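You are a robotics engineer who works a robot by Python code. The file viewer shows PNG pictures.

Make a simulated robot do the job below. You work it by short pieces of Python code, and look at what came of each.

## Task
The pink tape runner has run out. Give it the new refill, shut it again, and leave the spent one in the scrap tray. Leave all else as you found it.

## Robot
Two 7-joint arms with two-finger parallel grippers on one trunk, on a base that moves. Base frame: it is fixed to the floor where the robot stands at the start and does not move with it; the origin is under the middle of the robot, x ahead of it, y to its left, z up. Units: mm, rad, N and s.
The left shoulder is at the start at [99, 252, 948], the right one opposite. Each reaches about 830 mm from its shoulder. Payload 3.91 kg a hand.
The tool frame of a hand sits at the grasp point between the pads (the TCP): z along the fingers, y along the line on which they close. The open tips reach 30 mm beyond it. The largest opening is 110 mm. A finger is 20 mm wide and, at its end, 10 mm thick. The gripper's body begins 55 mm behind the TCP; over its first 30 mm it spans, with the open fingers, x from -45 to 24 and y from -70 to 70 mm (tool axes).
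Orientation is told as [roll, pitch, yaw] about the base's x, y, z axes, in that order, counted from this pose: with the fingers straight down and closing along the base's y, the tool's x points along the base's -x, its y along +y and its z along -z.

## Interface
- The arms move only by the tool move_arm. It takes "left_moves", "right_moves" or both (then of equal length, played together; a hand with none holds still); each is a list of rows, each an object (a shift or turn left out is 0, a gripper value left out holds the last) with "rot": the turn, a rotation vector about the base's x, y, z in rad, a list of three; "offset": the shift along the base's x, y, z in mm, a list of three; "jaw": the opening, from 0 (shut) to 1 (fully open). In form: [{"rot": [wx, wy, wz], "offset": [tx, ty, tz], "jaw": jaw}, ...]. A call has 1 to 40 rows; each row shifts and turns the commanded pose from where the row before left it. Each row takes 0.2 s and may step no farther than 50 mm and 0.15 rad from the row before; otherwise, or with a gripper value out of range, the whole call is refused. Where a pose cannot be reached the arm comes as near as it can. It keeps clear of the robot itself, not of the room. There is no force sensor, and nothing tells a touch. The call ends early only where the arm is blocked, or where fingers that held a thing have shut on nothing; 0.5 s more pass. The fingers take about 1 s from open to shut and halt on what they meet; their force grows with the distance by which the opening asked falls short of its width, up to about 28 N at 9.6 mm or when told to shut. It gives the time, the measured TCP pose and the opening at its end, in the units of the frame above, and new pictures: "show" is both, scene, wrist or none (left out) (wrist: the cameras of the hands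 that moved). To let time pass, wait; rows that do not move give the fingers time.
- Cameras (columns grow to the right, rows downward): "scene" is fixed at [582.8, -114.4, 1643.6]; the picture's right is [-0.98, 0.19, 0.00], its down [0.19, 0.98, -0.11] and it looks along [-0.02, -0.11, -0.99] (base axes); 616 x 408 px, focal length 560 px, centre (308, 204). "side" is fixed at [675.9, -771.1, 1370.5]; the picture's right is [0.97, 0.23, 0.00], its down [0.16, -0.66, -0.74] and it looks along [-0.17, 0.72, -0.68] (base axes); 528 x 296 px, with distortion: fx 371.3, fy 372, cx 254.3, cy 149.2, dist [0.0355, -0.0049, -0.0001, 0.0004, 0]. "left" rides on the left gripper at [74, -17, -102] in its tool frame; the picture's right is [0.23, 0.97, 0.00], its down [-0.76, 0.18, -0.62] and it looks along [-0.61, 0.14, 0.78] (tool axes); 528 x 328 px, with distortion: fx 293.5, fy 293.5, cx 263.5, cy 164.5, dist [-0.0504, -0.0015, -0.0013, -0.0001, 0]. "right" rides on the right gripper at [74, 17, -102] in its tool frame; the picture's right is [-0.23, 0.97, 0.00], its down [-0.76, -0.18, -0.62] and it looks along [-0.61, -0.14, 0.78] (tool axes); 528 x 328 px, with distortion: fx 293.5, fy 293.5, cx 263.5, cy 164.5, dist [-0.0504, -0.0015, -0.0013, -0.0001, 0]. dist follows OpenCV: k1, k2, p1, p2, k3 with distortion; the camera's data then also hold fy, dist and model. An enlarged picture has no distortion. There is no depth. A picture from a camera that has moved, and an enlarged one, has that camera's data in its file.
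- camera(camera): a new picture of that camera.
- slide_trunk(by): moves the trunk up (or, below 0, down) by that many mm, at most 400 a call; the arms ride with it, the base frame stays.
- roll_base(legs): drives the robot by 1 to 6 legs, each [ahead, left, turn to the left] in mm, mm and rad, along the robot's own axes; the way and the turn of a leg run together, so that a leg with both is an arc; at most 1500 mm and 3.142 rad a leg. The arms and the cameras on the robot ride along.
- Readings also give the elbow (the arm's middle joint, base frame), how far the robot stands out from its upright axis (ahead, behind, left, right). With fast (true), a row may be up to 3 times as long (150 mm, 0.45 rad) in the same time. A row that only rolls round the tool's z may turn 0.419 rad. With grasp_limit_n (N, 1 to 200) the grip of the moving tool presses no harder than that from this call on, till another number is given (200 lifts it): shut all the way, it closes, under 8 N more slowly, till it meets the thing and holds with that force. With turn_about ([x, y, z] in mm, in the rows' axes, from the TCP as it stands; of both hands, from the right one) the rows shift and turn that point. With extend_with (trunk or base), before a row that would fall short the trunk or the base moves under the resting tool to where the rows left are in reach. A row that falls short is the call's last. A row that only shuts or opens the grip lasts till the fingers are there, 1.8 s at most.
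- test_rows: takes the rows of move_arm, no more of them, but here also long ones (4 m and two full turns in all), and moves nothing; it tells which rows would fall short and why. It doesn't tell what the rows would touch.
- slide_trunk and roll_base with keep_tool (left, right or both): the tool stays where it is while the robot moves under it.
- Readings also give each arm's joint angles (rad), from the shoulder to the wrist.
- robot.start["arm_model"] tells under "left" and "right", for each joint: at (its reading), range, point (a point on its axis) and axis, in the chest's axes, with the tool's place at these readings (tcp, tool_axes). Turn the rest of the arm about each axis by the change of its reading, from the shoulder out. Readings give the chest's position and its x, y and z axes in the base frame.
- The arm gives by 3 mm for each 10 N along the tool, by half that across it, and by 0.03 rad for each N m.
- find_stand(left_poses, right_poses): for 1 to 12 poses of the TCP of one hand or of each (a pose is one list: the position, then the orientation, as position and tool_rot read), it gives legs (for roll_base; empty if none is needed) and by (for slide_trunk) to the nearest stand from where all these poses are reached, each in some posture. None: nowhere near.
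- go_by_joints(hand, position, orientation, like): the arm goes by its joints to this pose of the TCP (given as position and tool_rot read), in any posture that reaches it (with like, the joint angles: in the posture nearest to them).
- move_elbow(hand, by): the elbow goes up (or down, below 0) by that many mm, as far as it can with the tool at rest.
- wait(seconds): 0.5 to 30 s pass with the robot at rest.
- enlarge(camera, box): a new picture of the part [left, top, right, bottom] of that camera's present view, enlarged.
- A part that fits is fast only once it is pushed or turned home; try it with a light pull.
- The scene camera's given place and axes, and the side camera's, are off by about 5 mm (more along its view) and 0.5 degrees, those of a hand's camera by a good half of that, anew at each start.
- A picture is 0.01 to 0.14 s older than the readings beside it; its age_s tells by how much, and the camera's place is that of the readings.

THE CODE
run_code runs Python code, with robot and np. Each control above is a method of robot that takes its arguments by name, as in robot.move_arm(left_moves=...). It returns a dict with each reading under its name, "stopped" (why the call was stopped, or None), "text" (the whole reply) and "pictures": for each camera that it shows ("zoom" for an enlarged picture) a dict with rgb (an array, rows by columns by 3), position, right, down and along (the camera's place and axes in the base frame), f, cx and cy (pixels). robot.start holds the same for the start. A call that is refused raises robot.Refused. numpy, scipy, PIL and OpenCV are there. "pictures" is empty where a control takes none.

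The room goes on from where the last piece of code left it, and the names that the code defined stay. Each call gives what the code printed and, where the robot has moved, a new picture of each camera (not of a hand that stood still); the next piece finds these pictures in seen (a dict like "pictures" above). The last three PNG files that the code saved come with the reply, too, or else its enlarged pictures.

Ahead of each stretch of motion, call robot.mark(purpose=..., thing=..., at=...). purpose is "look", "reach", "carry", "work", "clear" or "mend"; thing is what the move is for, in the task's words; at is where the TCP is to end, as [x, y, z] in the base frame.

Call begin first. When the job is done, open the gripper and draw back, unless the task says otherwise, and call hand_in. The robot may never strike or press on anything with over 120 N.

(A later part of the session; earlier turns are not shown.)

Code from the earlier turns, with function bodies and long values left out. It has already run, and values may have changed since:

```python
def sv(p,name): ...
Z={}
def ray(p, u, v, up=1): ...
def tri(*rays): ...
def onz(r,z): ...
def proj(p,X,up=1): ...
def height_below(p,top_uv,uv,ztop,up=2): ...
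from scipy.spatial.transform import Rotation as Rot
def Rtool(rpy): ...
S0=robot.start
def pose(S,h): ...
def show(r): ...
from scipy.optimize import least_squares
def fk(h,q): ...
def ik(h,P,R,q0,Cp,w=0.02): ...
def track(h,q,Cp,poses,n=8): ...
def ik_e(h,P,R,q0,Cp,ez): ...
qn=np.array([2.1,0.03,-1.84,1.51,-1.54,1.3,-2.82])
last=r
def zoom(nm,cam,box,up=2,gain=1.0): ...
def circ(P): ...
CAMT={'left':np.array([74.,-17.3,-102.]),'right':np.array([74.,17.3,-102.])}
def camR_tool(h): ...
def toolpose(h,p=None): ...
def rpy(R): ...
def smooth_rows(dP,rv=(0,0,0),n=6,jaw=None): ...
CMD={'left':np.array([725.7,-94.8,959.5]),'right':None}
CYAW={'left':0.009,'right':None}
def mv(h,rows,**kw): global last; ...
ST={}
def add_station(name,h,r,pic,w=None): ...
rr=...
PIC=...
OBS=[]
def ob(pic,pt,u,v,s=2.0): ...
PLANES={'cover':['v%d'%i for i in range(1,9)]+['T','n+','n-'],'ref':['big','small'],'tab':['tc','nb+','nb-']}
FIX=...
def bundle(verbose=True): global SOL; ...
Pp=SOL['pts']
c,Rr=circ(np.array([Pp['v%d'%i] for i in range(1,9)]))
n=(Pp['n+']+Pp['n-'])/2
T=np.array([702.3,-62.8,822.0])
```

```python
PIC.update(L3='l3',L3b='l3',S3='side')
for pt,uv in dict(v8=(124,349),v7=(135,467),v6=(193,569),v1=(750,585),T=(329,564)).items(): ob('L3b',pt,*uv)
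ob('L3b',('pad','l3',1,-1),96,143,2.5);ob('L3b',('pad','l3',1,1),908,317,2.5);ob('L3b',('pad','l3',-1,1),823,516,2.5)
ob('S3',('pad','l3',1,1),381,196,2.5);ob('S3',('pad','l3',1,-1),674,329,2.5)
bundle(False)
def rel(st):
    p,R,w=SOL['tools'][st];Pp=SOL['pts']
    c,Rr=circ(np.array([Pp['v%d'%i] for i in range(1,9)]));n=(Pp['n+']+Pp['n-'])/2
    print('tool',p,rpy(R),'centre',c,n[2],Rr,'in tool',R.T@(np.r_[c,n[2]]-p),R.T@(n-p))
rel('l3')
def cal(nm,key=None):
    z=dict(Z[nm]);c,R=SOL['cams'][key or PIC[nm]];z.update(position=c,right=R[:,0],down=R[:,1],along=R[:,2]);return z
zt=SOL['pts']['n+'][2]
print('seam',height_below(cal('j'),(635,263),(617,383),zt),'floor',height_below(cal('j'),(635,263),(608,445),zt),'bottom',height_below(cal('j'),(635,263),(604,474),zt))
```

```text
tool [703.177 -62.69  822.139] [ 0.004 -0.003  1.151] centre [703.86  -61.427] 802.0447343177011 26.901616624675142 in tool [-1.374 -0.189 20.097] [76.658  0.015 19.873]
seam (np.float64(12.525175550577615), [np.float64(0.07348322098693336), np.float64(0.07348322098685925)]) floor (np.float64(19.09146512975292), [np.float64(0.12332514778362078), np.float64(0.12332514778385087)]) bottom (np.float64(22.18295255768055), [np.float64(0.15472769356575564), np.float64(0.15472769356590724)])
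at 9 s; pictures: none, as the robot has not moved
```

```python
r=mv('left',[{'jaw':0.0}],grasp_limit_n=20)
zoom('L4b','left',[190,65,350,160],gain=1.5);zoom('S4','side',[302,112,358,160],gain=1.7)
COVER_HOME=CMD['left'].copy();COVER_YAW=CYAW['left']
robot.mark(purpose='work',thing='cover of the pink tape runner',at=(COVER_HOME+[0,0,16]).tolist())
r=mv('left',smooth_rows([0,0,16],n=5))
zoom('L5b','left',[190,65,350,160],gain=1.5);zoom('S5','side',[302,112,358,160],gain=1.7);
```

```text
stopped: None t 9.9
 cmd [702.3 -62.8 822. ] 1.1467 
 read [704.6, -64.2, 821.4] [0.005, -0.002, 1.15] w 52.9 
 cam [702.728 -62.677 822.387] [ 0.002 -0.003  1.151] 
 q [1.831, 0.457, -1.552, 1.89, -1.817, 1.557, -0.567] elbow [630.8, 232.5, 1026.9] chest [314.0, -140.3, 1112.5]
L4b left [ 688.4 -137.7  924.1] 959.5 242.3 335.5
S4 side [ 675.9 -771.1 1370.5] 2297.8 -203.3 229.5
stopped: None t 11.4
 cmd [702.3 -62.8 838. ] 1.1467 
 read [703.7, -64.4, 839.1] [0.005, -0.002, 1.15] w 52.9 
 cam [702.465 -62.352 837.995] [ 0.003 -0.002  1.152] 
 q [1.873, 0.459, -1.55, 1.904, -1.775, 1.567, -0.557] elbow [632.8, 236.2, 1035.9] chest [314.4, -140.2, 1111.9]
L5b left [ 688.4 -137.3  939.8] 959.5 242.3 335.5
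S5 side [ 675.9 -771.1 1370.5] 2297.8 -203.3 229.5
at 11 s; pictures: scene, left, side, S4.png, L5b.png, S5.png
```

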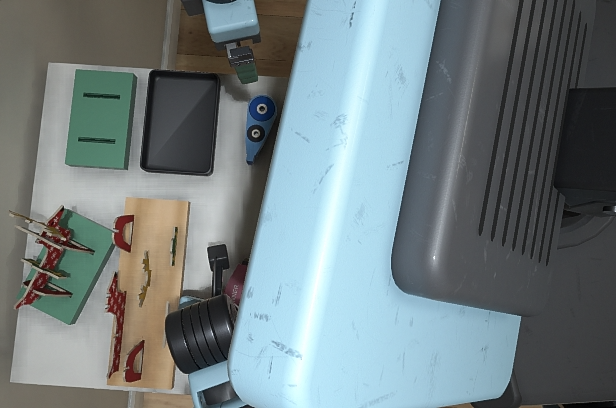

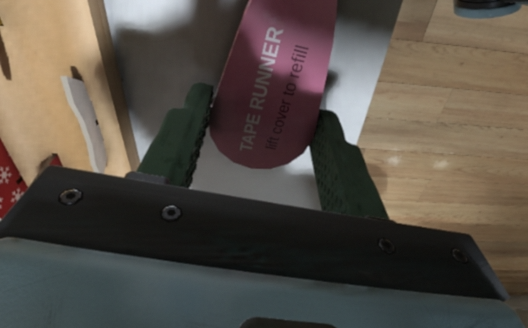

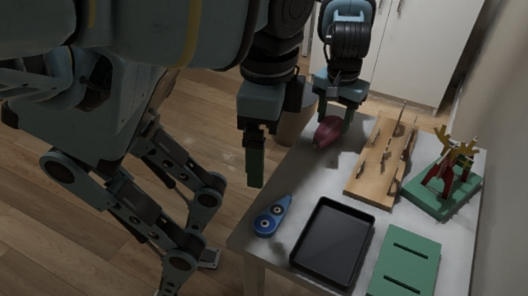

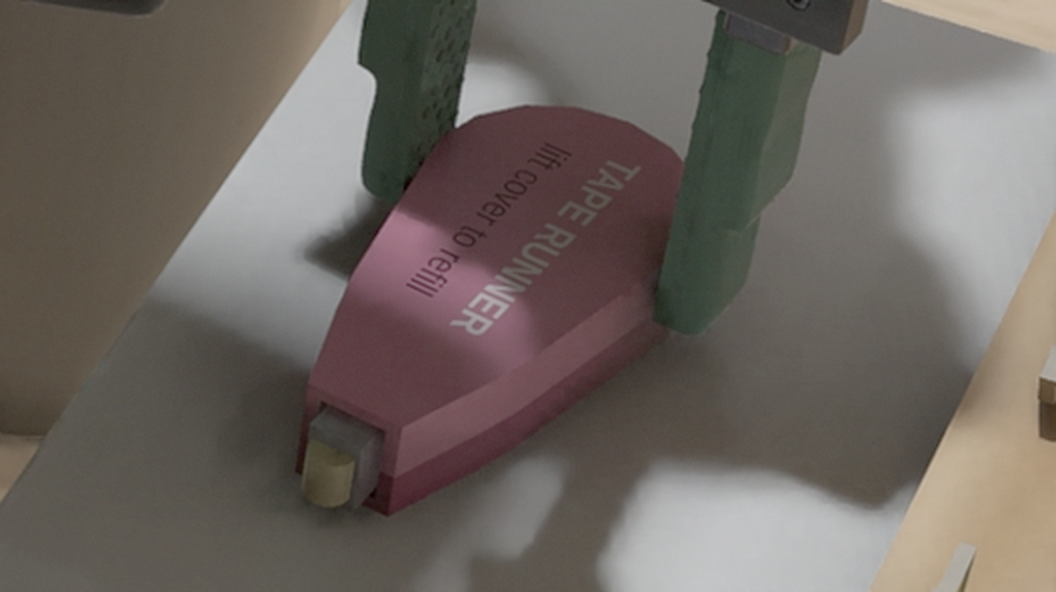

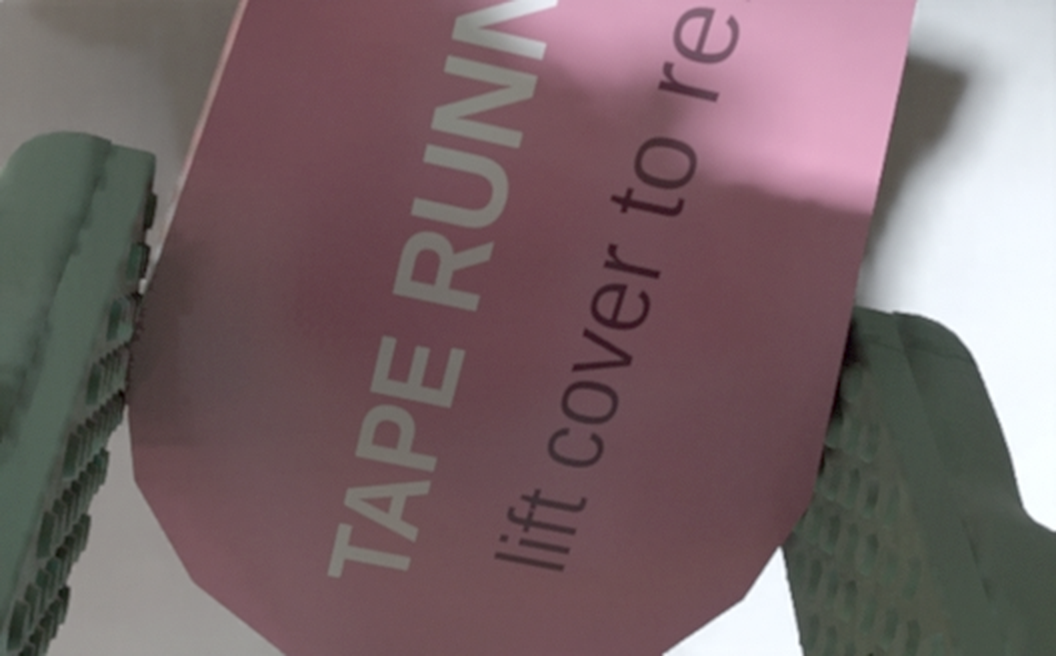

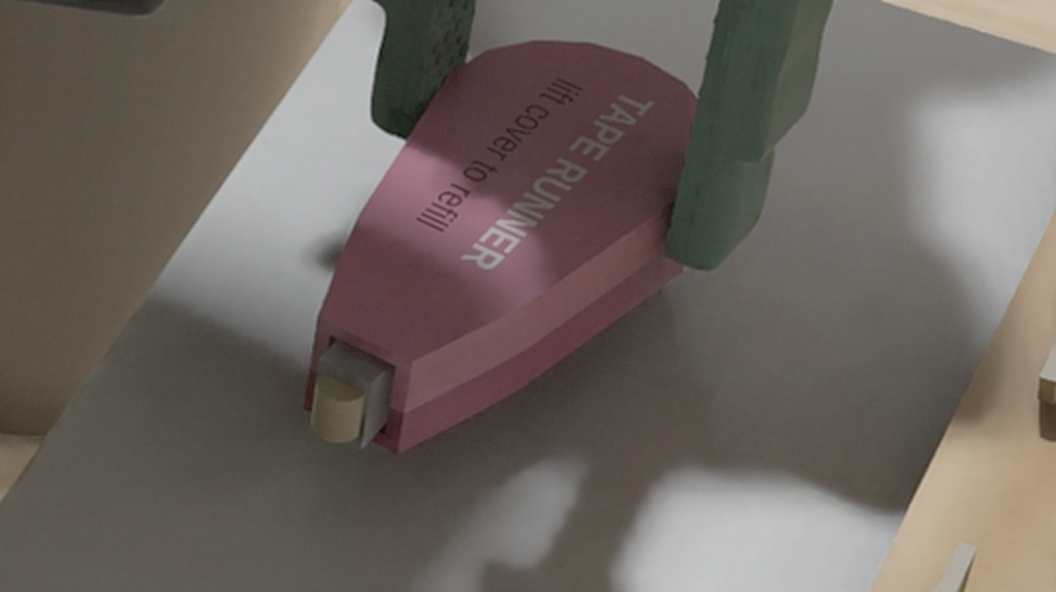

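```python
zoom('S5b','side',[328,117,352,137],gain=1.8);zoom('S5c','side',[306,130,330,152],gain=1.8);zoom('R2b','right',[468,0,528,65],gain=1.8);
```

```text
S5b side [ 675.9 -771.1 1370.5] 5526.2 -1008.4 477.3
S5c side [ 675.9 -771.1 1370.5] 5008.8 -594.2 258.3
R2b right [ 532.  -382.8 1142. ] 1319.0 -759.0 789.3
at 11 s; pictures: S5b.png, S5c.png, R2b.png
```

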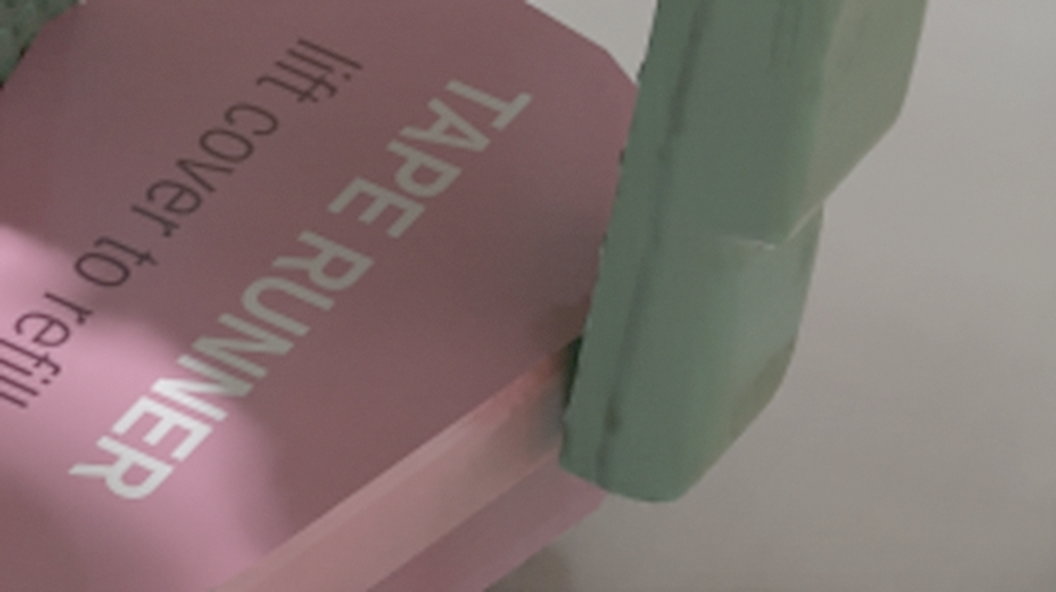

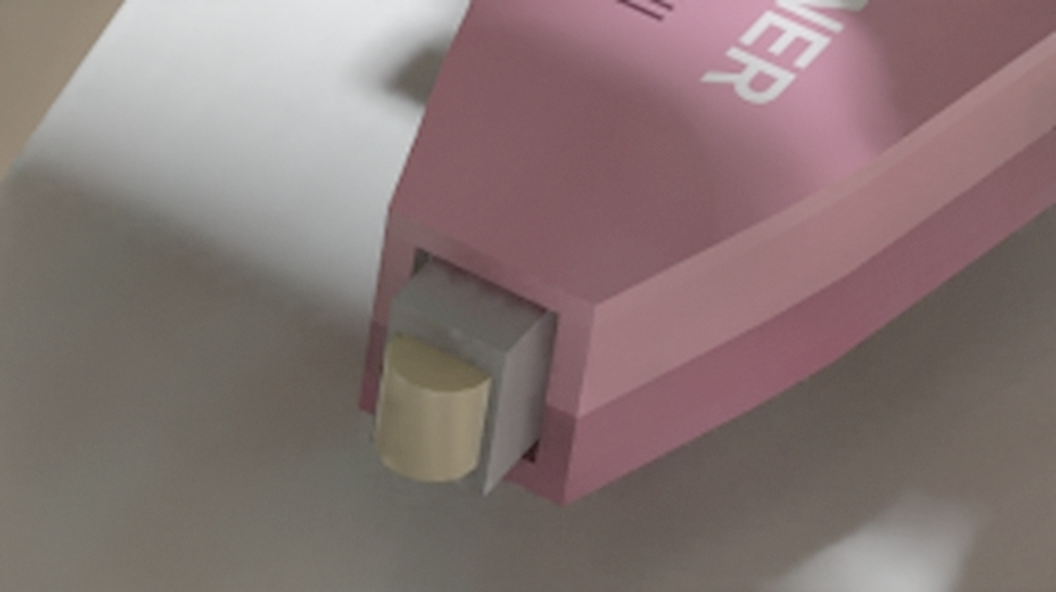

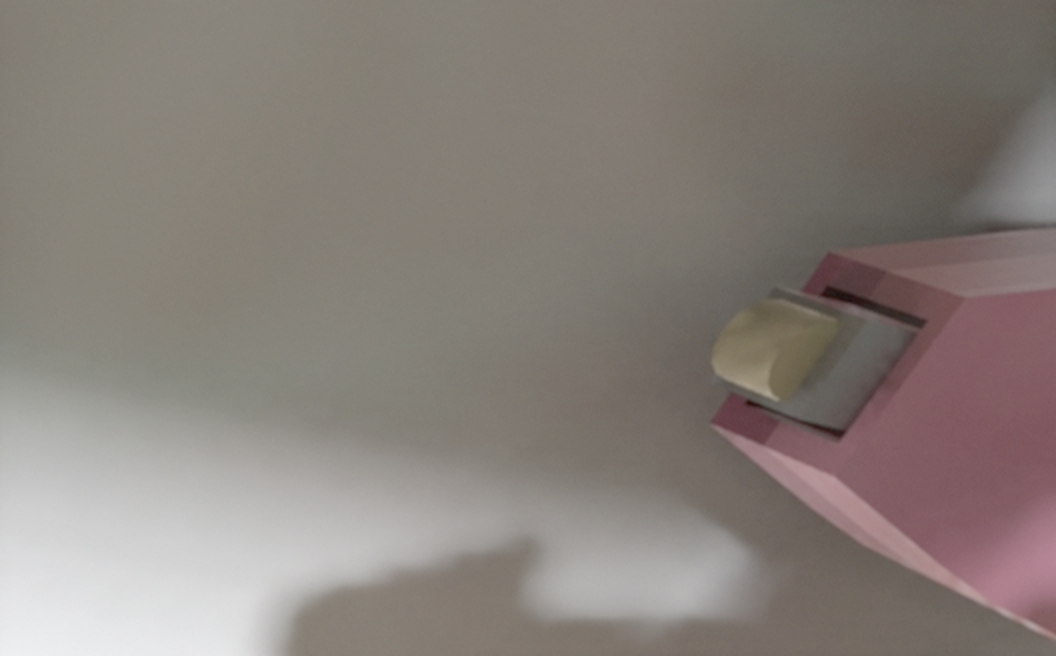

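```python
def calw(nm,h,p=None,R=None):
    z=dict(Z[nm])
    if p is None: p,R=toolpose(h,Z[nm])
    c=p+R@SOL['mt'][h][0];Rc=R@SOL['mt'][h][1];z.update(position=c,right=Rc[:,0],down=Rc[:,1],along=Rc[:,2]);return z
A=calw('L5b','left');Bc=cal('S5b','side')
t=tri(ray(A,328,575,2),ray(Bc,533,95,2));pd_=tri(ray(A,156,153,2),ray(Bc,559,466,2));print(t,pd_)
p,R=toolpose('left');print(p)
# intersect side rays with known tool-y planes
for nm,uv,y in (('pad',(559,466),-27.1),):
    o,d=ray(Bc,*uv,2);o=R.T@(o-p);d=R.T@d
    print(nm,o+d*(9.5-o[0])/d[0])
o,d=ray(A,328,575,2);o=R.T@(o-p);d=R.T@d;Tt=o+d*(20.1-o[2])/d[2];print('T tool',Tt)
o,d=ray(Bc,533,95,2);o=R.T@(o-p);d=R.T@d;print(o+d*(Tt[0]-o[0])/d[0])
A2=calw('R2b','right');B2=cal('S5c','side')
for nm,a,b in (('n+',(834,474),(594,303)),('nb+',(712,424),(565,504)),('nb-',(829,252),(359,407)),('s+',(766,446),(577,417))): print(nm,tri(ray(A2,*a,2),ray(B2,*b,2)))
```

```text
(array([718.243, -48.536, 817.17 ]), [np.float64(0.23522507492091435), np.float64(0.23522507492116007)]) (array([724.015, -81.841, 806.918]), [np.float64(0.2650137959054004), np.float64(0.26501379590526875)])
[702.465 -62.352 837.995]
pad [  9.5   -28.11   30.414]
T tool [-18.263  -8.746  20.1  ]
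[-18.263  -9.362  20.031]
n+ (array([ 680.896, -135.197,  818.057]), [np.float64(0.31337227218101665), np.float64(0.31337227218105057)])
nb+ (array([ 681.369, -134.708,  795.192]), [np.float64(0.5068467083160442), np.float64(0.5068467083162964)])
nb- (array([ 663.004, -126.72 ,  795.28 ]), [np.float64(0.5080151102106655), np.float64(0.5080151102106232)])
s+ (array([ 681.187, -134.818,  805.259]), [np.float64(0.564972250447106), np.float64(0.5649722504471767)])
at 11 s; pictures: none, as the robot has not moved
```

```python
zoom('H1','side',[285,10,400,130],gain=1.8);zoom('H2','side',[345,95,445,205],gain=1.4);zoom('H3','scene',[140,225,270,400],gain=1.8);
```

```text
H1 side [ 675.9 -771.1 1370.5] 923.0 46.0 343.5
H2 side [ 675.9 -771.1 1370.5] 1004.7 -114.0 145.9
H3 scene [ 582.8 -114.4 1643.6] 1306.7 548.1 -49.0
at 11 s; pictures: H1.png, H2.png, H3.png
```

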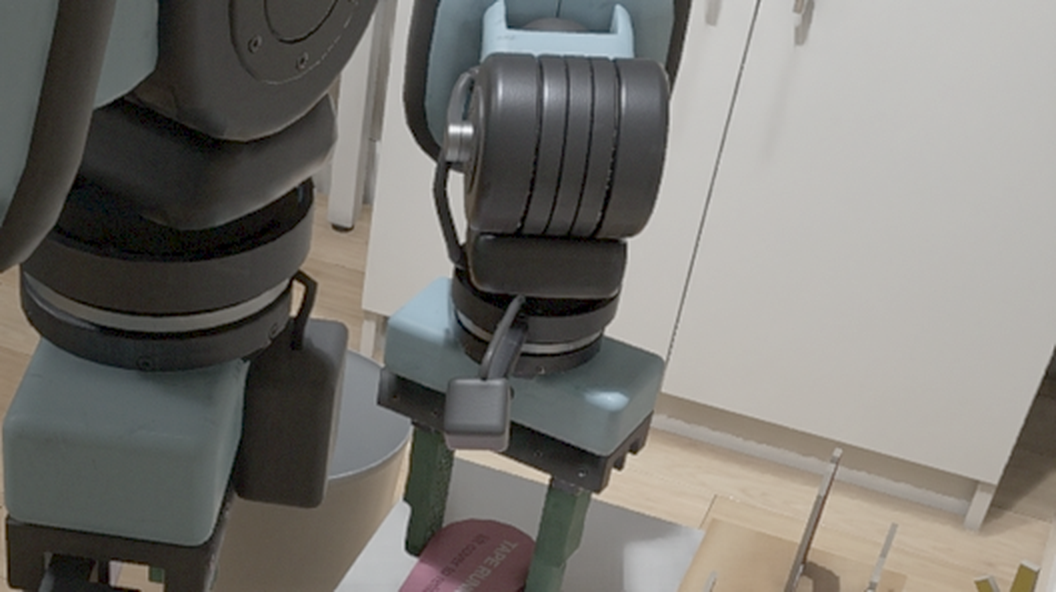

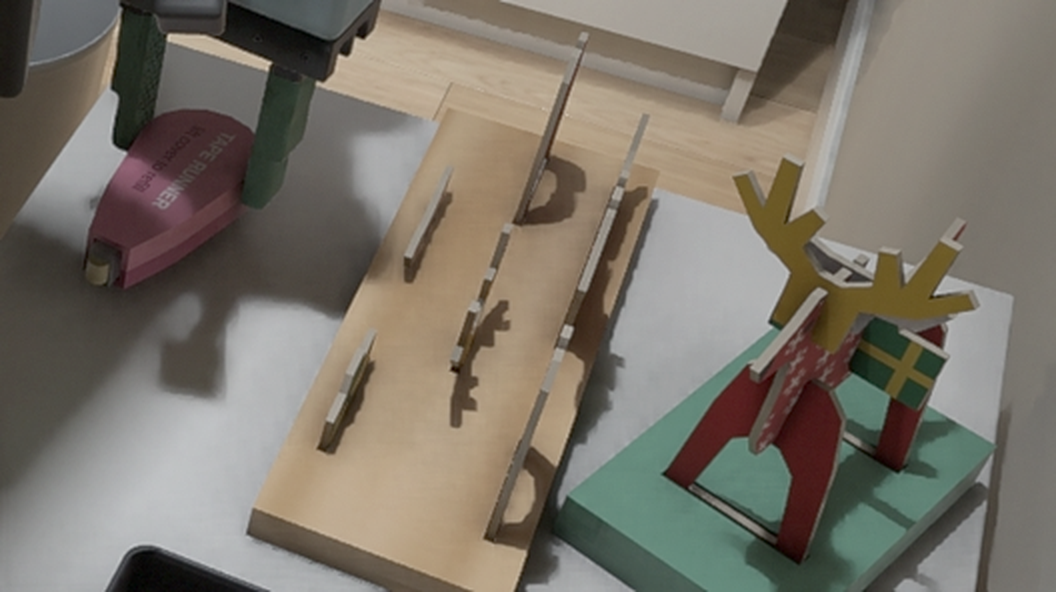

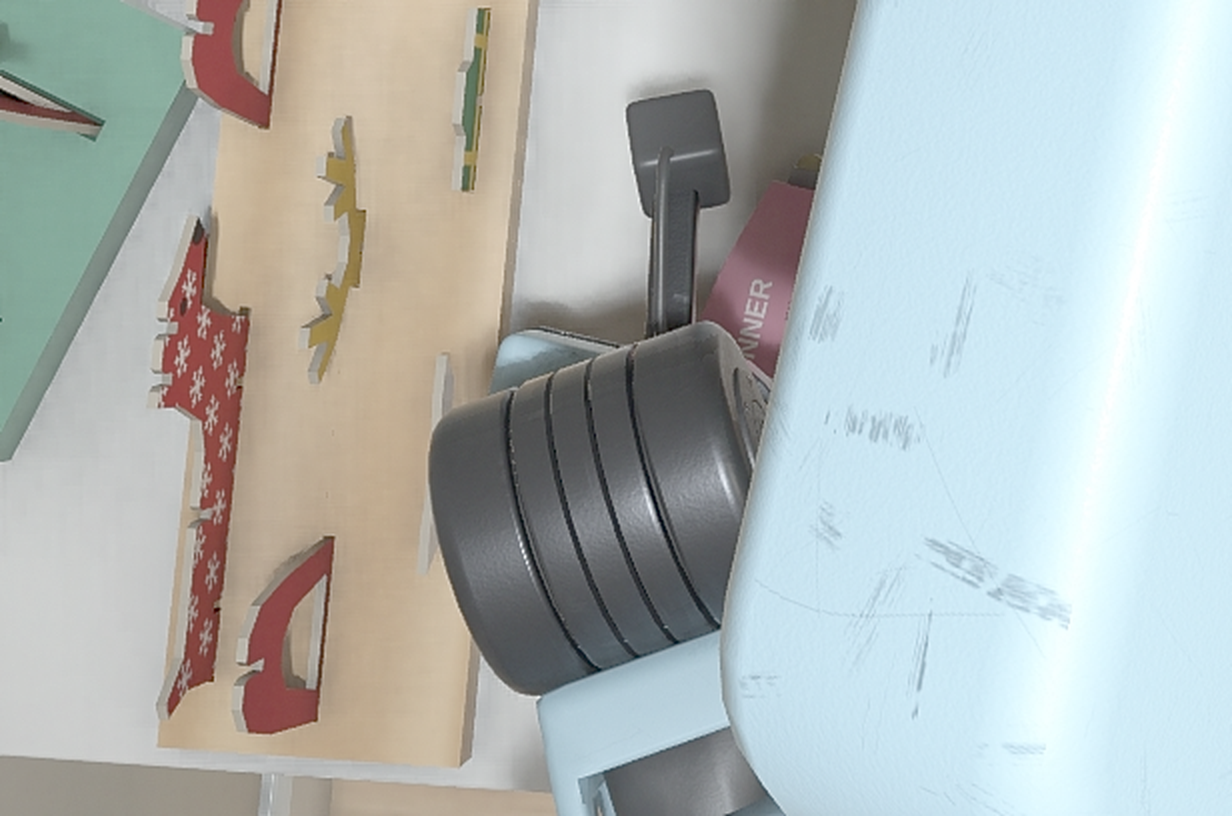

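```python
H2=cal('H2','side');H3=cal('H3','scene');H1=cal('H1','side')
for nm,a,b in (('white far',(450,168),(423,572)),('white near',(408,258),(442,355)),('sleigh top far',(583,35),(240,728)),('sleigh near',(520,220),(330,538)),('gift far',(372,332),(458,190)),('rack corner',(443,108),(462,767))):
    print(nm,tri(ray(H2,*a,2),ray(H3,*b,2)))
p,R=toolpose('left')
for nm,a,b in (('cam c1',(507,435),(626,104)),('cam c2',(445,432),(712,89)),('cam c3',(510,383),(636,163)),('cam c4',(449,381),(722,146)),('body',(612,420),(505,340))):
    x,e=tri(ray(H1,*a,2),ray(H3,*b,2));print(nm,R.T@(x-p),e)
yA=1.152
AX=-np.array([np.cos(yA),np.sin(yA),0]) # toward nose
TY=np.array([-np.sin(yA),np.cos(yA),0]) # tool y
C0=np.array([704.35,-60.35,779.4])
def Rlean(deg): # hand leaning toward the nose (+) or the rear (-)
    return Rot.from_rotvec(np.cross([0,0,1],AX)*np.radians(deg)).as_matrix()@Rtool([0,0,yA])
Cp=np.array(last['chest position']);CR=np.array(last['chest axes']).T
def hand_pts():
    out=[]
    def box(x0,x1,y0,y1,z0,z1):
        g=np.stack(np.meshgrid(np.linspace(x0,x1,9),np.linspace(y0,y1,15),np.linspace(z0,z1,12)),-1).reshape(-1,3);out.append(g)
    box(-26,26,-68,68,-112,-55);box(-47,-26,-22,22,-125,-60)
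    box(62,100,-35,35,-135,-90);box(30,75,-20,20,-135,-110)
    for z in np.linspace(-240,-110,14):
        a=np.linspace(0,2*np.pi,30);rr=38 if z>-145 else 55;out.append(np.c_[rr*np.cos(a),rr*np.sin(a),np.full(30,z)])
    return np.vstack(out)
from scipy.spatial import cKDTree
HP=hand_pts()
for tl,tr,s0 in [(40,20,18),(45,20,18),(50,20,18),(45,22,22),(50,22,22),(55,20,20)]:
    Rl=Rlean(-tl);Rr_=Rlean(tr)
    pl=C0+AX*0+[0,0,12]-Rl@np.array([-10,0,30]);pr=C0+AX*s0+[0,0,0.7+20*np.sin(np.radians(tr))]-Rr_@np.array([-10,0,30])
    A=pl+HP@Rl.T;B_=pr+HP@Rr_.T
    print(tl,tr,s0,'gap',cKDTree(A).query(B_)[0].min(),'pl',pl,'pr',pr,'left corner',pl+Rl@np.array([-26,-68,-55]),pl+Rl@np.array([-26,-68,-112]), 'box',(pl+Rl@np.array([-47,0,-55]))[2])
    for ez in (1030,960):
        print('   L',ez,ik_e('left',pl,Rl,np.array(last['left_joint angles']),Cp,ez))
    for ez in (1100,1030,960):
        print('   R',ez,ik_e('right',pr,Rr_,qn,Cp,ez))
```

```text
white far (array([811.952, -38.619, 809.046]), [np.float64(0.0686915845854776), np.float64(0.06869158458560803)])
white near (array([ 794.427, -103.448,  808.959]), [np.float64(0.05812368309903712), np.float64(0.05812368309883747)])
sleigh top far (array([854.399, -11.055, 868.349]), [np.float64(0.527461747382439), np.float64(0.5274617473820985)])
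sleigh near (array([842.999, -53.913, 797.913]), [np.float64(0.9357696846054727), np.float64(0.9357696846052813)])
gift far (array([ 780.351, -153.388,  809.813]), [np.float64(0.004773089395538549), np.float64(0.00477308939565681)])
rack corner (array([813.29 ,  24.319, 795.202]), [np.float64(0.6813032484112098), np.float64(0.6813032484112214)])
cam c1 [  89.974  -36.422 -115.907] [np.float64(0.39655612483325625), np.float64(0.3965561248332145)]
cam c2 [  98.972  -15.141 -113.192] [np.float64(0.11818794897731495), np.float64(0.11818794897721713)]
cam c3 [  75.817  -27.924 -128.886] [np.float64(0.3906628068405159), np.float64(0.3906628068406717)]
cam c4 [  85.082   -7.15  -126.264] [np.float64(0.15139173736664086), np.float64(0.15139173736658412)]
body [ 22.207 -55.397 -93.756] [np.float64(1.8300308821061384), np.float64(1.8300308821062148)]
40 20 18 gap 30.410504832221278 pl [709.077 -49.731 820.809] pr [689.036 -94.753 811.711] left corner [793.676 -26.89  846.229] [808.576   6.582 889.894] box 832.7306361067111
   L 1030 [ 1.824  0.72  -1.628  1.767 -1.169  1.021 -1.166]
   L 960 [ 1.509  0.682 -1.204  1.767 -1.4    1.273 -1.085]
   R 1100 [ 2.114  0.244 -1.945  1.903 -1.887  0.922 -2.507]
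   R 1030 [ 1.876  0.303 -1.692  1.903 -1.997  1.159 -2.614]
   R 960 [ 1.624  0.3   -1.426  1.903 -2.126  1.387 -2.741]
45 20 18 gap 43.71347655540245 pl [710.101 -47.43  819.684] pr [689.036 -94.753 811.711] left corner [795.516 -22.757 840.19 ] [811.907  14.065 880.495] box 825.3411254969543
   L 1030 [ 1.824  0.733 -1.659  1.731 -1.04   0.987 -1.287]
   L 960 [ 1.502  0.7   -1.217  1.731 -1.299  1.23  -1.172]
   R 1100 [ 2.114  0.244 -1.945  1.903 -1.887  0.922 -2.507]
   R 1030 [ 1.876  0.303 -1.692  1.903 -1.997  1.159 -2.614]
   R 960 [ 1.624  0.3   -1.426  1.903 -2.126  1.387 -2.741]
50 20 18 gap 56.58546280637903 pl [711.082 -45.227 818.344] pr [689.036 -94.753 811.711] left corner [797.135 -19.121 833.78 ] [814.892  20.77  870.419] box 817.6933024279535
   L 1030 [ 1.827  0.74  -1.697  1.69  -0.901  0.965 -1.417]
   L 960 [ 1.497  0.715 -1.237  1.69  -1.191  1.196 -1.266]
   R 1100 [ 2.114  0.244 -1.945  1.903 -1.887  0.922 -2.507]
   R 1030 [ 1.876  0.303 -1.692  1.903 -1.997  1.159 -2.614]
   R 960 [ 1.624  0.3   -1.426  1.903 -2.126  1.387 -2.741]
45 22 22 gap 52.30525639768595 pl [710.101 -47.43  819.684] pr [687.063 -99.186 811.662] left corner [795.516 -22.757 840.19 ] [811.907  14.065 880.495] box 825.3411254969543
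   L 1030 [ 1.824  0.733 -1.659  1.731 -1.04   0.987 -1.287]
   L 960 [ 1.502  0.7   -1.217  1.731 -1.299  1.23  -1.172]
   R 1100 [ 2.115  0.272 -1.957  1.937 -1.935  0.89  -2.477]
   R 1030 [ 1.875  0.333 -1.702  1.937 -2.028  1.124 -2.597]
   R 960 [ 1.621  0.332 -1.434  1.937 -2.143  1.348 -2.731]
50 22 22 gap 64.3789311043505 pl [711.082 -45.227 818.344] pr [687.063 -99.186 811.662] left corner [797.135 -19.121 833.78 ] [814.892  20.77  870.419] box 817.6933024279535
   L 1030 [ 1.827  0.74  -1.697  1.69  -0.901  0.965 -1.417]
   L 960 [ 1.497  0.715 -1.237  1.69  -1.191  1.196 -1.266]
   R 1100 [ 2.115  0.272 -1.957  1.937 -1.935  0.89  -2.477]
   R 1030 [ 1.875  0.333 -1.702  1.937 -2.028  1.124 -2.597]
   R 960 [ 1.621  0.332 -1.434  1.937 -2.143  1.348 -2.731]
55 20 20 gap 66.59544699577984 pl [712.011 -43.139 816.799] pr [688.223 -96.58  811.711] left corner [798.52  -16.008 827.048] [817.508  26.648 859.741] box 809.8453714511462
   L 1030 [ 1.832  0.741 -1.742  1.646 -0.752  0.957 -1.553]
   L 960 [ 1.496  0.724 -1.264  1.646 -1.076  1.171 -1.366]
   R 1100 [ 2.114  0.25  -1.945  1.909 -1.891  0.923 -2.505]
   R 1030 [ 1.876  0.308 -1.692  1.909 -1.999  1.16  -2.613]
   R 960 [ 1.624  0.305 -1.426  1.91  -2.126  1.387 -2.74 ]
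at 11 s; pictures: none, as the robot has not moved
```

```python
CMDR={'left':Rtool([0,0,CYAW['left']])}
def mv(h,rows,**kw):
    global last
    r=robot.move_arm(**{h+'_moves':rows},**kw);last=r
    for x in rows:
        CMD[h]=CMD[h]+np.array(x.get('offset',[0,0,0]),float);CMDR[h]=Rot.from_rotvec(x.get('rot',[0,0,0])).as_matrix()@CMDR[h]
    report(h,r);return r
def report(h,r):
    p,R=toolpose(h)
    print('stopped:',r['stopped'],'t',r['time_s']);print(' cmd',CMD[h],rpy(CMDR[h]),'\n read',r[h+'_position'],r[h+'_tool_rot'],'w',r[h+'_width'],'\n cam',p,rpy(R),'\n q',r[h+'_joint angles'],'elbow',r[h+'_elbow'],'chest',r['chest position'])
def path_rows(P0,R0_,P1,R1,n,jaw=None,piv=(0,0,0),bow=(0,0,0)):
    piv=np.array(piv,float);t=np.linspace(0,1,n+1);s=0.5*t+0.5*(3*t**2-2*t**3)
    rv=Rot.from_matrix(R1@R0_.T).as_rotvec();a=P0+R0_@piv;b=P1+R1@piv
    Ps=[a+(b-a)*k+np.array(bow)*4*k*(1-k)-Rot.from_rotvec(rv*k).as_matrix()@R0_@piv for k in s]
    rows=[]
    for i in range(n):
        row={'offset':(Ps[i+1]-Ps[i]).tolist(),'rot':(rv*(s[i+1]-s[i])).tolist()}
        if jaw is not None: row['jaw']=float(jaw)
        rows.append(row)
    return rows
Rz=lambda a:Rot.from_rotvec([0,0,a]).as_matrix()
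Rl=Rz(np.radians(10.5)-0.004)@Rlean(-45)
bias=np.array([0.7,0.1,0.1])
pl=C0+[0,0,12.1]-Rl@np.array([-10,0,30])-bias
rows1=smooth_rows(COVER_HOME-CMD['left'],n=4)+[{'jaw':0.58}]
rows2=path_rows(COVER_HOME,CMDR['left'],pl,Rl,8,piv=(-10,0,30))
print(robot.test_rows(left_moves=rows1+rows2)['text'],pl)
robot.mark(purpose='carry',thing='pink tape runner',at=COVER_HOME.tolist())
mv('left',rows1)
robot.mark(purpose='reach',thing='cover of the pink tape runner',at=pl.tolist())
mv('left',rows2)
zoom('L6','left',[170,10,360,190],gain=1.5);zoom('S6','side',[302,112,358,160],gain=1.7);zoom('L6b','left',[190,85,350,190],gain=1.5);
add_station('l6','left',last,Z['L6'])
```

```text
every row is in reach [707.005 -46.712 819.684]
stopped: None t 12.7
 cmd [702.3 -62.8 822. ] [0.    0.    1.147] 
 read [703.6, -62.2, 822.9] [0.003, -0.001, 1.148] w 64.4 
 cam [702.056 -61.185 824.343] [ 0.004 -0.002  1.152] 
 q [1.848, 0.461, -1.566, 1.894, -1.805, 1.546, -0.565] elbow [630.3, 236.9, 1028.0] chest [314.4, -140.2, 1111.9]
stopped: None t 14.6
 cmd [707.005 -46.712 819.684] [-0.     0.785  1.331] 
 read [708.0, -48.1, 820.7] [-0.003, 0.784, 1.329] w 64.4 
 cam [707.136 -46.582 818.807] [-0.001  0.784  1.331] 
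 q [1.501, 0.768, -1.257, 1.838, -1.368, 1.065, -0.986] elbow [549.5, 326.3, 967.6] chest [314.4, -140.0, 1111.9]
L6 left [728.5 -31.6 943.3] 526.7 261.1 282.3
S6 side [ 675.9 -771.1 1370.5] 2297.8 -203.3 229.5
L6b left [728.5 -31.6 943.3] 911.7 243.5 248.5
at 15 s; pictures: scene, left, side, L6.png, S6.png, L6b.png
```

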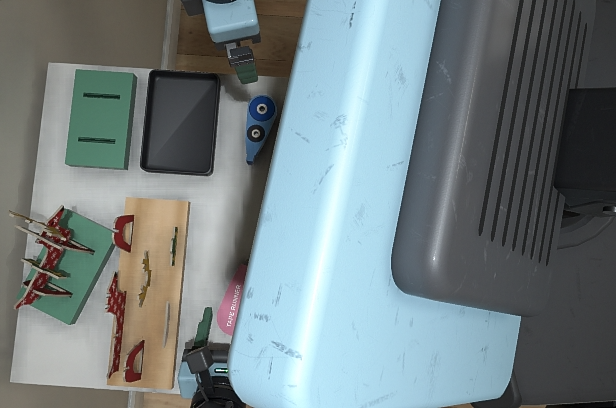

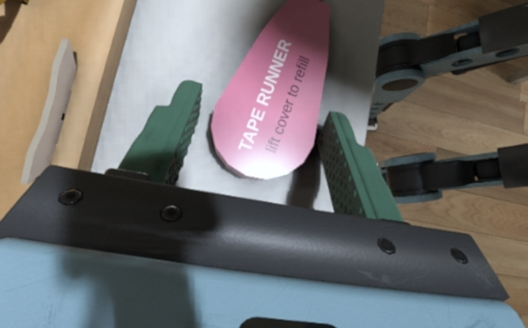

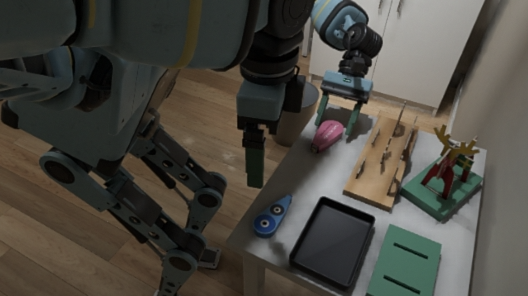

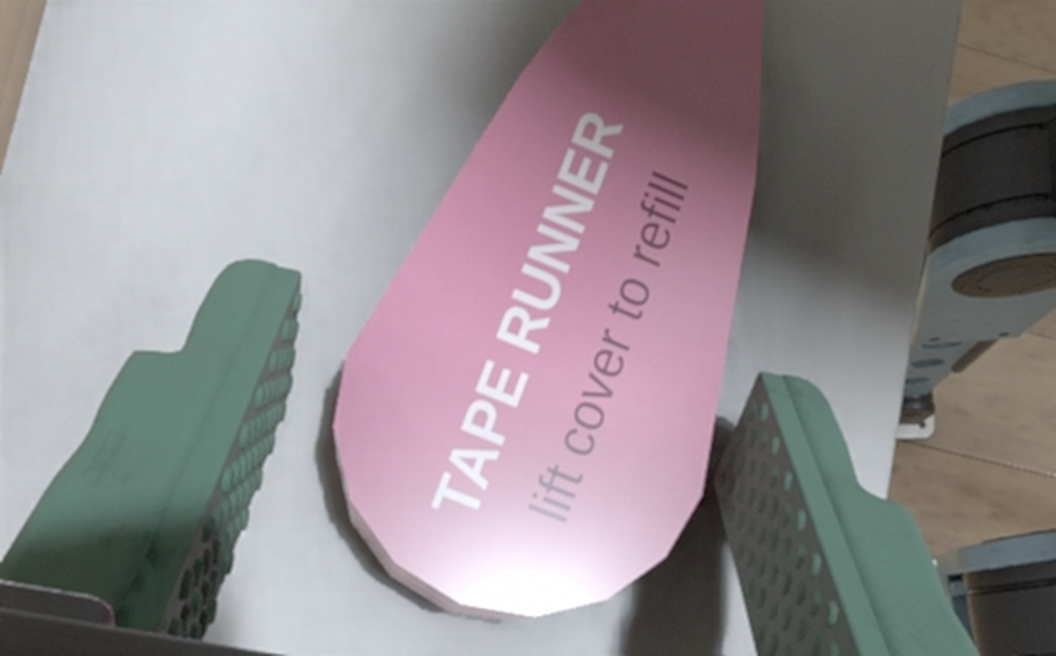

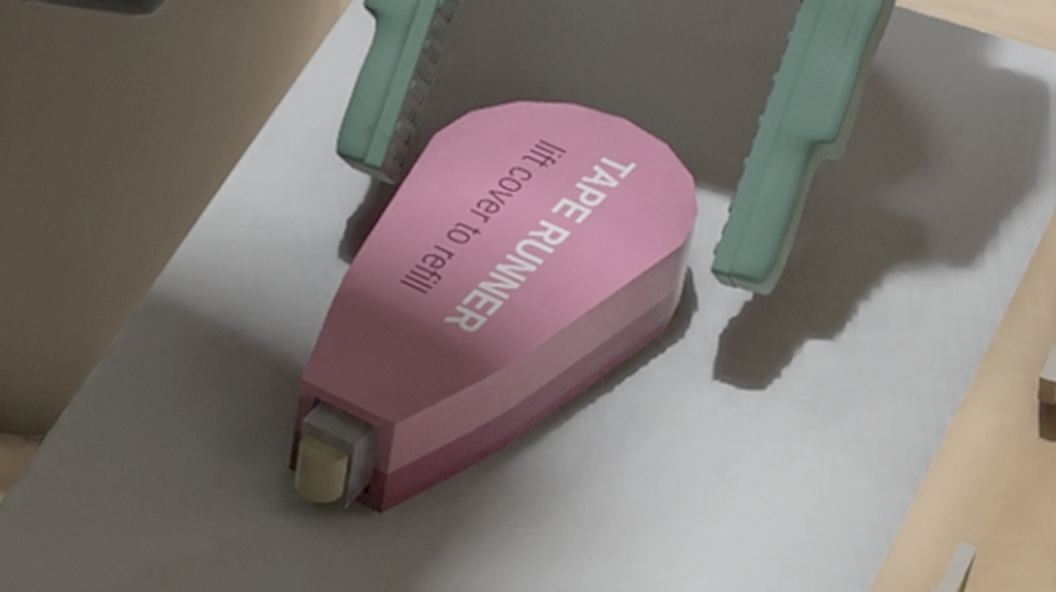

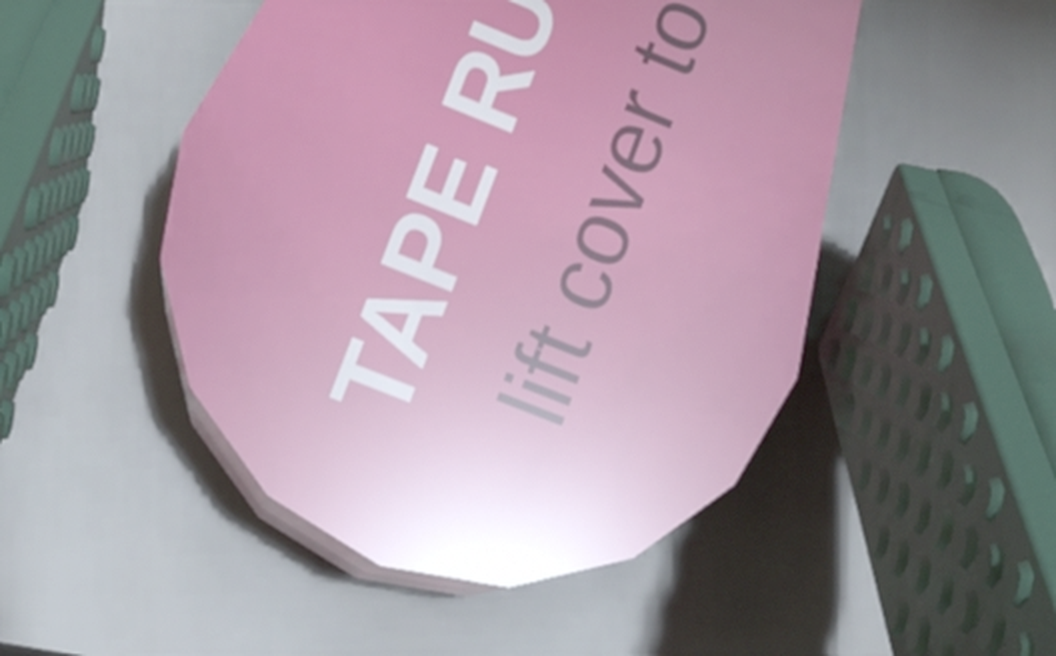

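```python
PIC.update(L6='l6',L6b='l6',S6='side')
for pt,uv in dict(w0=(797,381),w1=(737,484),w2=(636,557),w3=(508,587),w4=(378,565),w5=(266,495),w7=(160,262),w8=(181,135),T2=(329,400)).items(): ob('L6b',pt,*uv)
ob('S6','T2',636,165);ob('S6','m+',394,421);ob('S6','m-',303,379)
ob('L6',('pad','l6',1,-1),301,272,2);ob('L6b',('pad','l6',1,1),900,163,2.5);ob('L6b',('pad','l6',-1,1),818,351,2.5)
ob('S6',('pad','l6',1,1),381,166,2.5);ob('S6',('pad','l6',1,-1),711,269,2.5)
PLANES['cover']+=['w0','w1','w2','w3','w4','w5','w7','w8','T2','m+','m-']
bundle(False);Pp=SOL['pts']
W=np.array([Pp[k] for k in ['w0','w1','w2','w3','w4','w5','w7','w8']]);c,Rr=circ(W);n=(Pp['m+']+Pp['m-'])/2
p,R,w=SOL['tools']['l6'];print(p,rpy(R),w,'c',c,Rr,n,np.arctan2(*(c-n[:2])[::-1]),'table',Pp['nb+'][2])
print('in tool',R.T@(np.r_[c,n[2]]-p),'lower corner',p+R@np.array([-10,0,30])-np.r_[c,n[2]])
print((W-p)@R)
```

```text
[707.695 -47.012 820.11 ] [-0.002  0.784  1.33 ] 64.26979015996096 c [702.898 -60.706] 27.135462445273554 [ 670.583 -130.655  801.98 ] 1.1380286578921417 table 779.1549580917288
in tool [-2.574  1.44  23.033] lower corner [  1.493  -0.015 -10.175]
[[ -6.381  28.022  19.184]
 [-13.091  24.229  12.501]
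 [-18.367  16.756   7.255]
 [-21.365   6.74    4.285]
 [-21.426  -3.881   4.245]
 [-18.659 -13.569   7.023]
 [ -6.793 -25.039  18.878]
 [  0.629 -25.284  26.279]]
at 15 s; pictures: none, as the robot has not moved
```

```python
d=R@np.array([0,1.3,0])
mv('left',[{'offset':d.tolist(),'jaw':0.0},{'jaw':0.0}],grasp_limit_n=200)
COVER_HOME=CMD['left'].copy();COVER_R=CMDR['left'].copy()
zoom('L7b','left',[190,85,350,190],gain=1.5);zoom('S7','side',[302,112,358,160],gain=1.7);
yA=1.14;AX=-np.array([np.cos(yA),np.sin(yA),0]);TY=np.array([-np.sin(yA),np.cos(yA),0])
Rr_=Rlean(19)
q0=np.array(last['right_joint angles'])
for PRE in ([650,-190,920],[630,-260,950]):
    PRE=np.array(PRE,float)
    q1=ik_e('right',PRE,Rr_,qn,Cp,1090);print(q1)
    for k in np.linspace(0,1,11):
        p_,R_,pts=fk('right',q0+(q1-q0)*k);print(round(k,1),np.round(Cp+CR@p_),np.round((CR@R_)[:,2],2),np.round(Cp+CR@pts[3]))
```

```text
stopped: None t 15.6
 cmd [705.742 -46.403 819.682] [-0.     0.785  1.331] 
 read [705.7, -47.9, 819.8] [-0.005, 0.784, 1.327] w 52.3 
 cam [705.057 -45.115 819.857] [-0.005  0.784  1.328] 
 q [1.501, 0.773, -1.257, 1.845, -1.37, 1.065, -0.984] elbow [545.5, 329.1, 967.4] chest [314.4, -140.2, 1111.9]
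L7b left [726.1 -30.1 944.4] 911.7 243.5 248.5
S7 side [ 675.9 -771.1 1370.5] 2297.8 -203.3 229.5
[ 2.042  0.607 -1.532  2.272 -1.763  1.32  -2.59 ]
0.0 [ 606. -402. 1038.] [-0. -0. -1.] [ 431. -646. 1296.]
0.1 [ 615. -445. 1036.] [ 0.07  0.08 -0.99] [ 389. -680. 1262.]
0.2 [ 621. -472. 1023.] [ 0.13  0.17 -0.98] [ 363. -705. 1215.]
0.3 [ 628. -479. 1001.] [ 0.16  0.27 -0.95] [ 354. -720. 1161.]
0.4 [ 638. -464.  978.] [ 0.18  0.37 -0.91] [ 366. -725. 1108.]
0.5 [ 652. -430.  958.] [ 0.16  0.45 -0.88] [ 396. -718. 1063.]
0.6 [ 663. -381.  945.] [ 0.13  0.51 -0.85] [ 439. -701. 1032.]
0.7 [ 668. -324.  939.] [ 0.1   0.52 -0.85] [ 491. -675. 1019.]
0.8 [ 666. -269.  935.] [ 0.07  0.49 -0.87] [ 543. -641. 1025.]
0.9 [ 658. -222.  930.] [ 0.08  0.41 -0.91] [ 590. -600. 1050.]
1.0 [ 650. -190.  920.] [ 0.14  0.3  -0.95] [ 626. -555. 1090.]
[ 2.014  0.852 -1.384  2.423 -1.644  1.393 -2.698]
0.0 [ 606. -402. 1038.] [-0. -0. -1.] [ 431. -646. 1296.]
0.1 [ 610. -441. 1038.] [ 0.06  0.05 -1.  ] [ 391. -676. 1269.]
0.2 [ 610. -467. 1028.] [ 0.11  0.12 -0.99] [ 362. -699. 1231.]
0.3 [ 611. -476. 1012.] [ 0.14  0.21 -0.97] [ 350. -715. 1186.]
0.4 [ 616. -468.  994.] [ 0.16  0.29 -0.94] [ 353. -723. 1140.]
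0.5 [ 623. -445.  978.] [ 0.16  0.36 -0.92] [ 373. -724. 1098.]
0.6 [ 631. -411.  966.] [ 0.15  0.42 -0.9 ] [ 406. -717. 1067.]
0.7 [ 637. -370.  960.] [ 0.12  0.44 -0.89] [ 448. -702. 1049.]
0.8 [ 638. -327.  957.] [ 0.11  0.43 -0.89] [ 494. -680. 1046.]
0.9 [ 635. -289.  954.] [ 0.1   0.38 -0.92] [ 538. -653. 1061.]
1.0 [ 630. -260.  950.] [ 0.14  0.3  -0.95] [ 577. -621. 1090.]
at 16 s; pictures: scene, left, side, L7b.png, S7.png
```

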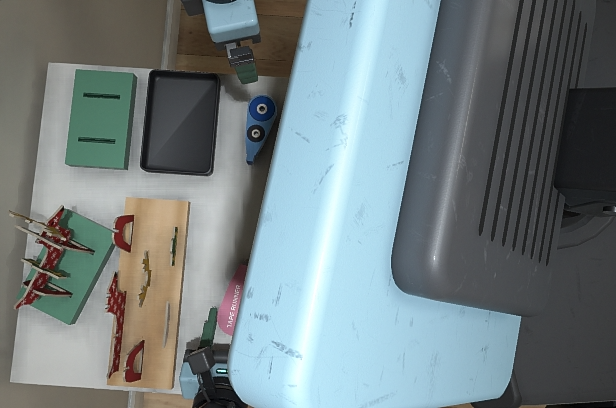

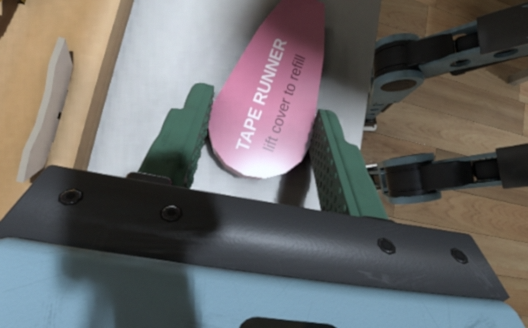

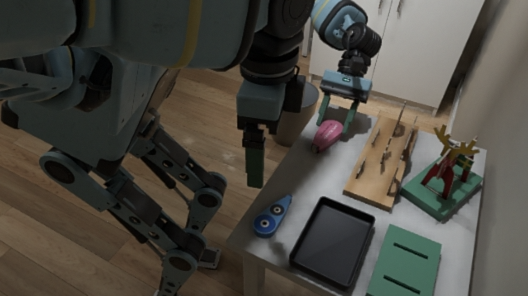

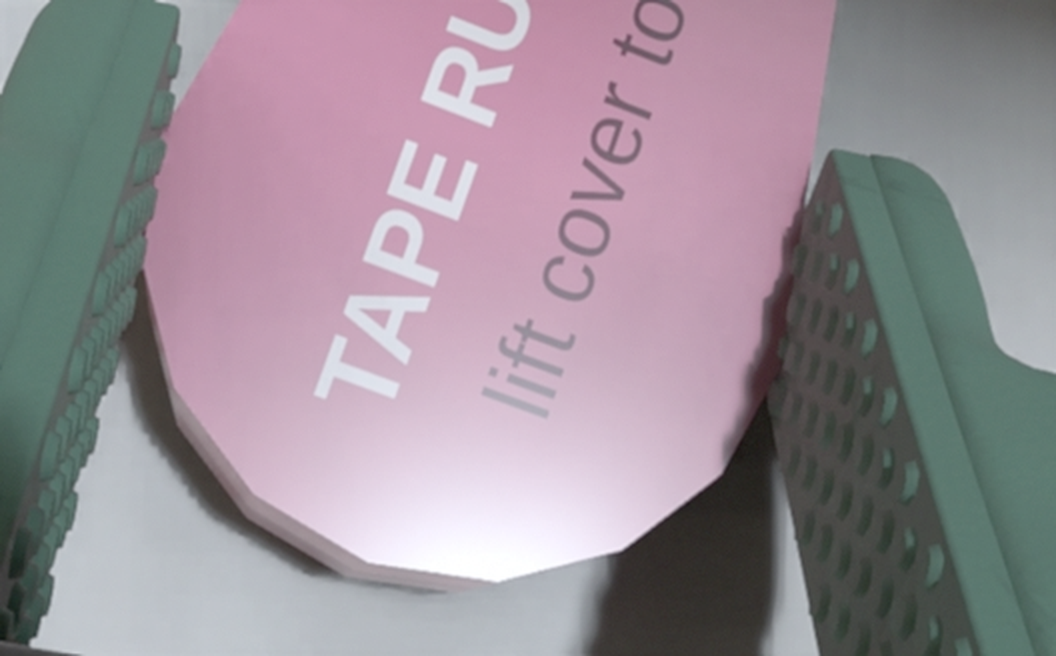

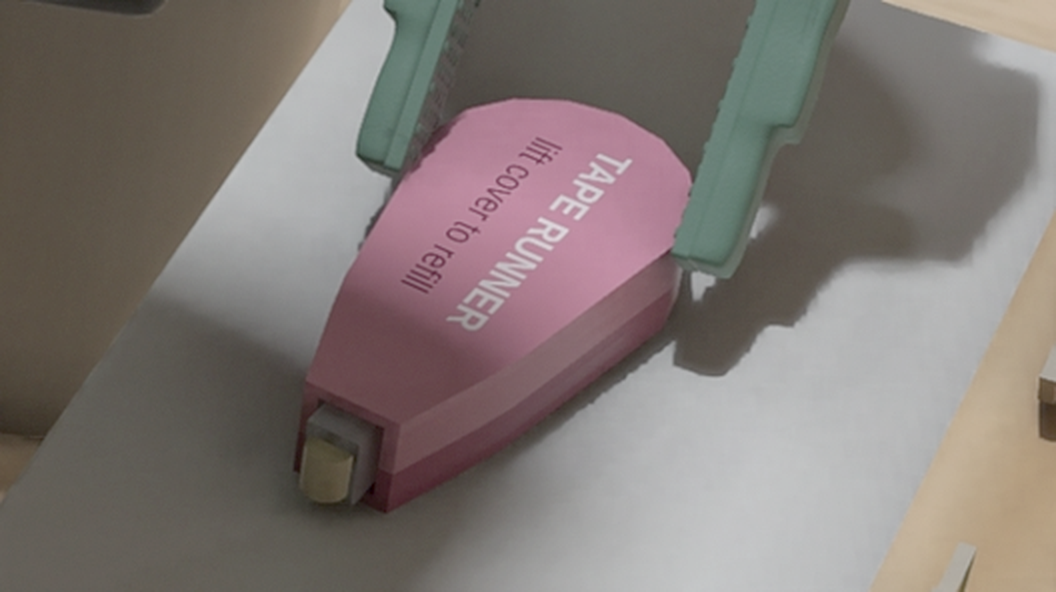

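```python
S7=cal('S7','side');S6=cal('S6','side')
def fit2d(A,B):
    A=np.array(A)[:,:2];B=np.array(B)[:,:2];a=A-A.mean(0);b=B-B.mean(0)
    th=np.arctan2((a[:,0]*b[:,1]-a[:,1]*b[:,0]).sum(),(a*b).sum());Rm=Rz(th)[:2,:2];t=B.mean(0)-Rm@A.mean(0)
    return th,Rm,t,np.linalg.norm(A@Rm.T+t-B,axis=1)
th,Rm,t,e=fit2d([onz(ray(S6,*uv,2),802) for uv in [(636,165),(394,421),(303,379)]],[onz(ray(S7,*uv,2),802) for uv in [(632,161),(398,424),(307,381)]])
c7=Rm@c+t;yA=1.138+th;print(c7,yA,e)
AX=-np.array([np.cos(yA),np.sin(yA),0]);TY=np.array([-np.sin(yA),np.cos(yA),0]);C0=np.r_[c7,779.2]
Rr_=Rlean(19)
pr=C0+AX*19+[0,0,0.8+20*np.sin(np.radians(19))]-Rr_@np.array([-10,0,30])
PRE=pr+AX*70+[0,0,95];print(pr,PRE)
q1=ik_e('right',PRE,Rr_,qn,Cp,1090);print(q1)
robot.mark(purpose='reach',thing='base of the pink tape runner',at=pr.tolist())
r=robot.go_by_joints(hand='right',position=PRE.tolist(),orientation=rpy(Rr_).tolist(),like=q1.tolist());last=r
CMD['right']=PRE.copy();CMDR['right']=Rr_.copy();report('right',r)
zoom('R8','right',[170,0,370,130],gain=1.5);add_station('r8','right',last,Z['R8'])
```

```text
[702.185 -60.332] 1.1602768041202158 [0.387 0.53  0.146]
[686.931 -95.378 811.621] [ 658.995 -159.562  906.621]
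[ 2.049  0.507 -1.585  2.185 -1.789  1.278 -2.589]
Traceback (most recent call last):
  File "code28", line 14, in <module>
    r=robot.go_by_joints(hand='right',position=PRE.tolist(),orientation=rpy(Rr_).tolist(),like=q1.tolist());last=r
Refused: it found no way there; nothing moved
at 16 s; pictures: scene, side
```

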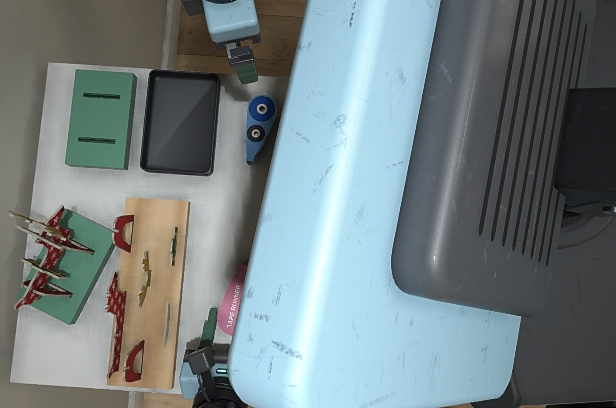

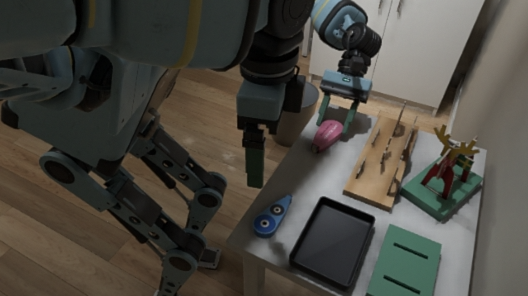

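```python
done=False
for PRE in ([650,-190,925],[640,-225,940],[630,-260,950],[625,-300,970],[620,-340,990]):
    PRE=np.array(PRE,float)
    q1=ik_e('right',PRE,Rr_,qn,Cp,1110)
    try:
        r=robot.go_by_joints(hand='right',position=PRE.tolist(),orientation=rpy(Rr_).tolist(),like=q1.tolist());last=r;done=True;break
    except robot.Refused as ex: print(PRE,q1,ex)
if done:
    CMD['right']=PRE.copy();CMDR['right']=Rr_.copy();report('right',r)
    zoom('R8','right',[170,0,370,130],gain=1.5);add_station('r8','right',last,Z['R8'])
```

```text
stopped: None t 20.4
 cmd [ 650. -190.  925.] [ 0.    -0.332  1.16 ] 
 read [651.0, -190.2, 923.9] [0.0, -0.332, 1.163] w 110.4 
 cam [ 650.647 -189.964  926.043] [ 0.001 -0.335  1.16 ] 
 q [2.08, 0.614, -1.55, 2.269, -1.73, 1.295, -2.62] elbow [625.3, -555.0, 1100.6] chest [313.6, -140.3, 1110.0]
R8 right [ 593.6 -277.9  998.1] 721.6 247.2 413.0
at 20 s; pictures: scene, right, side, R8.png
```

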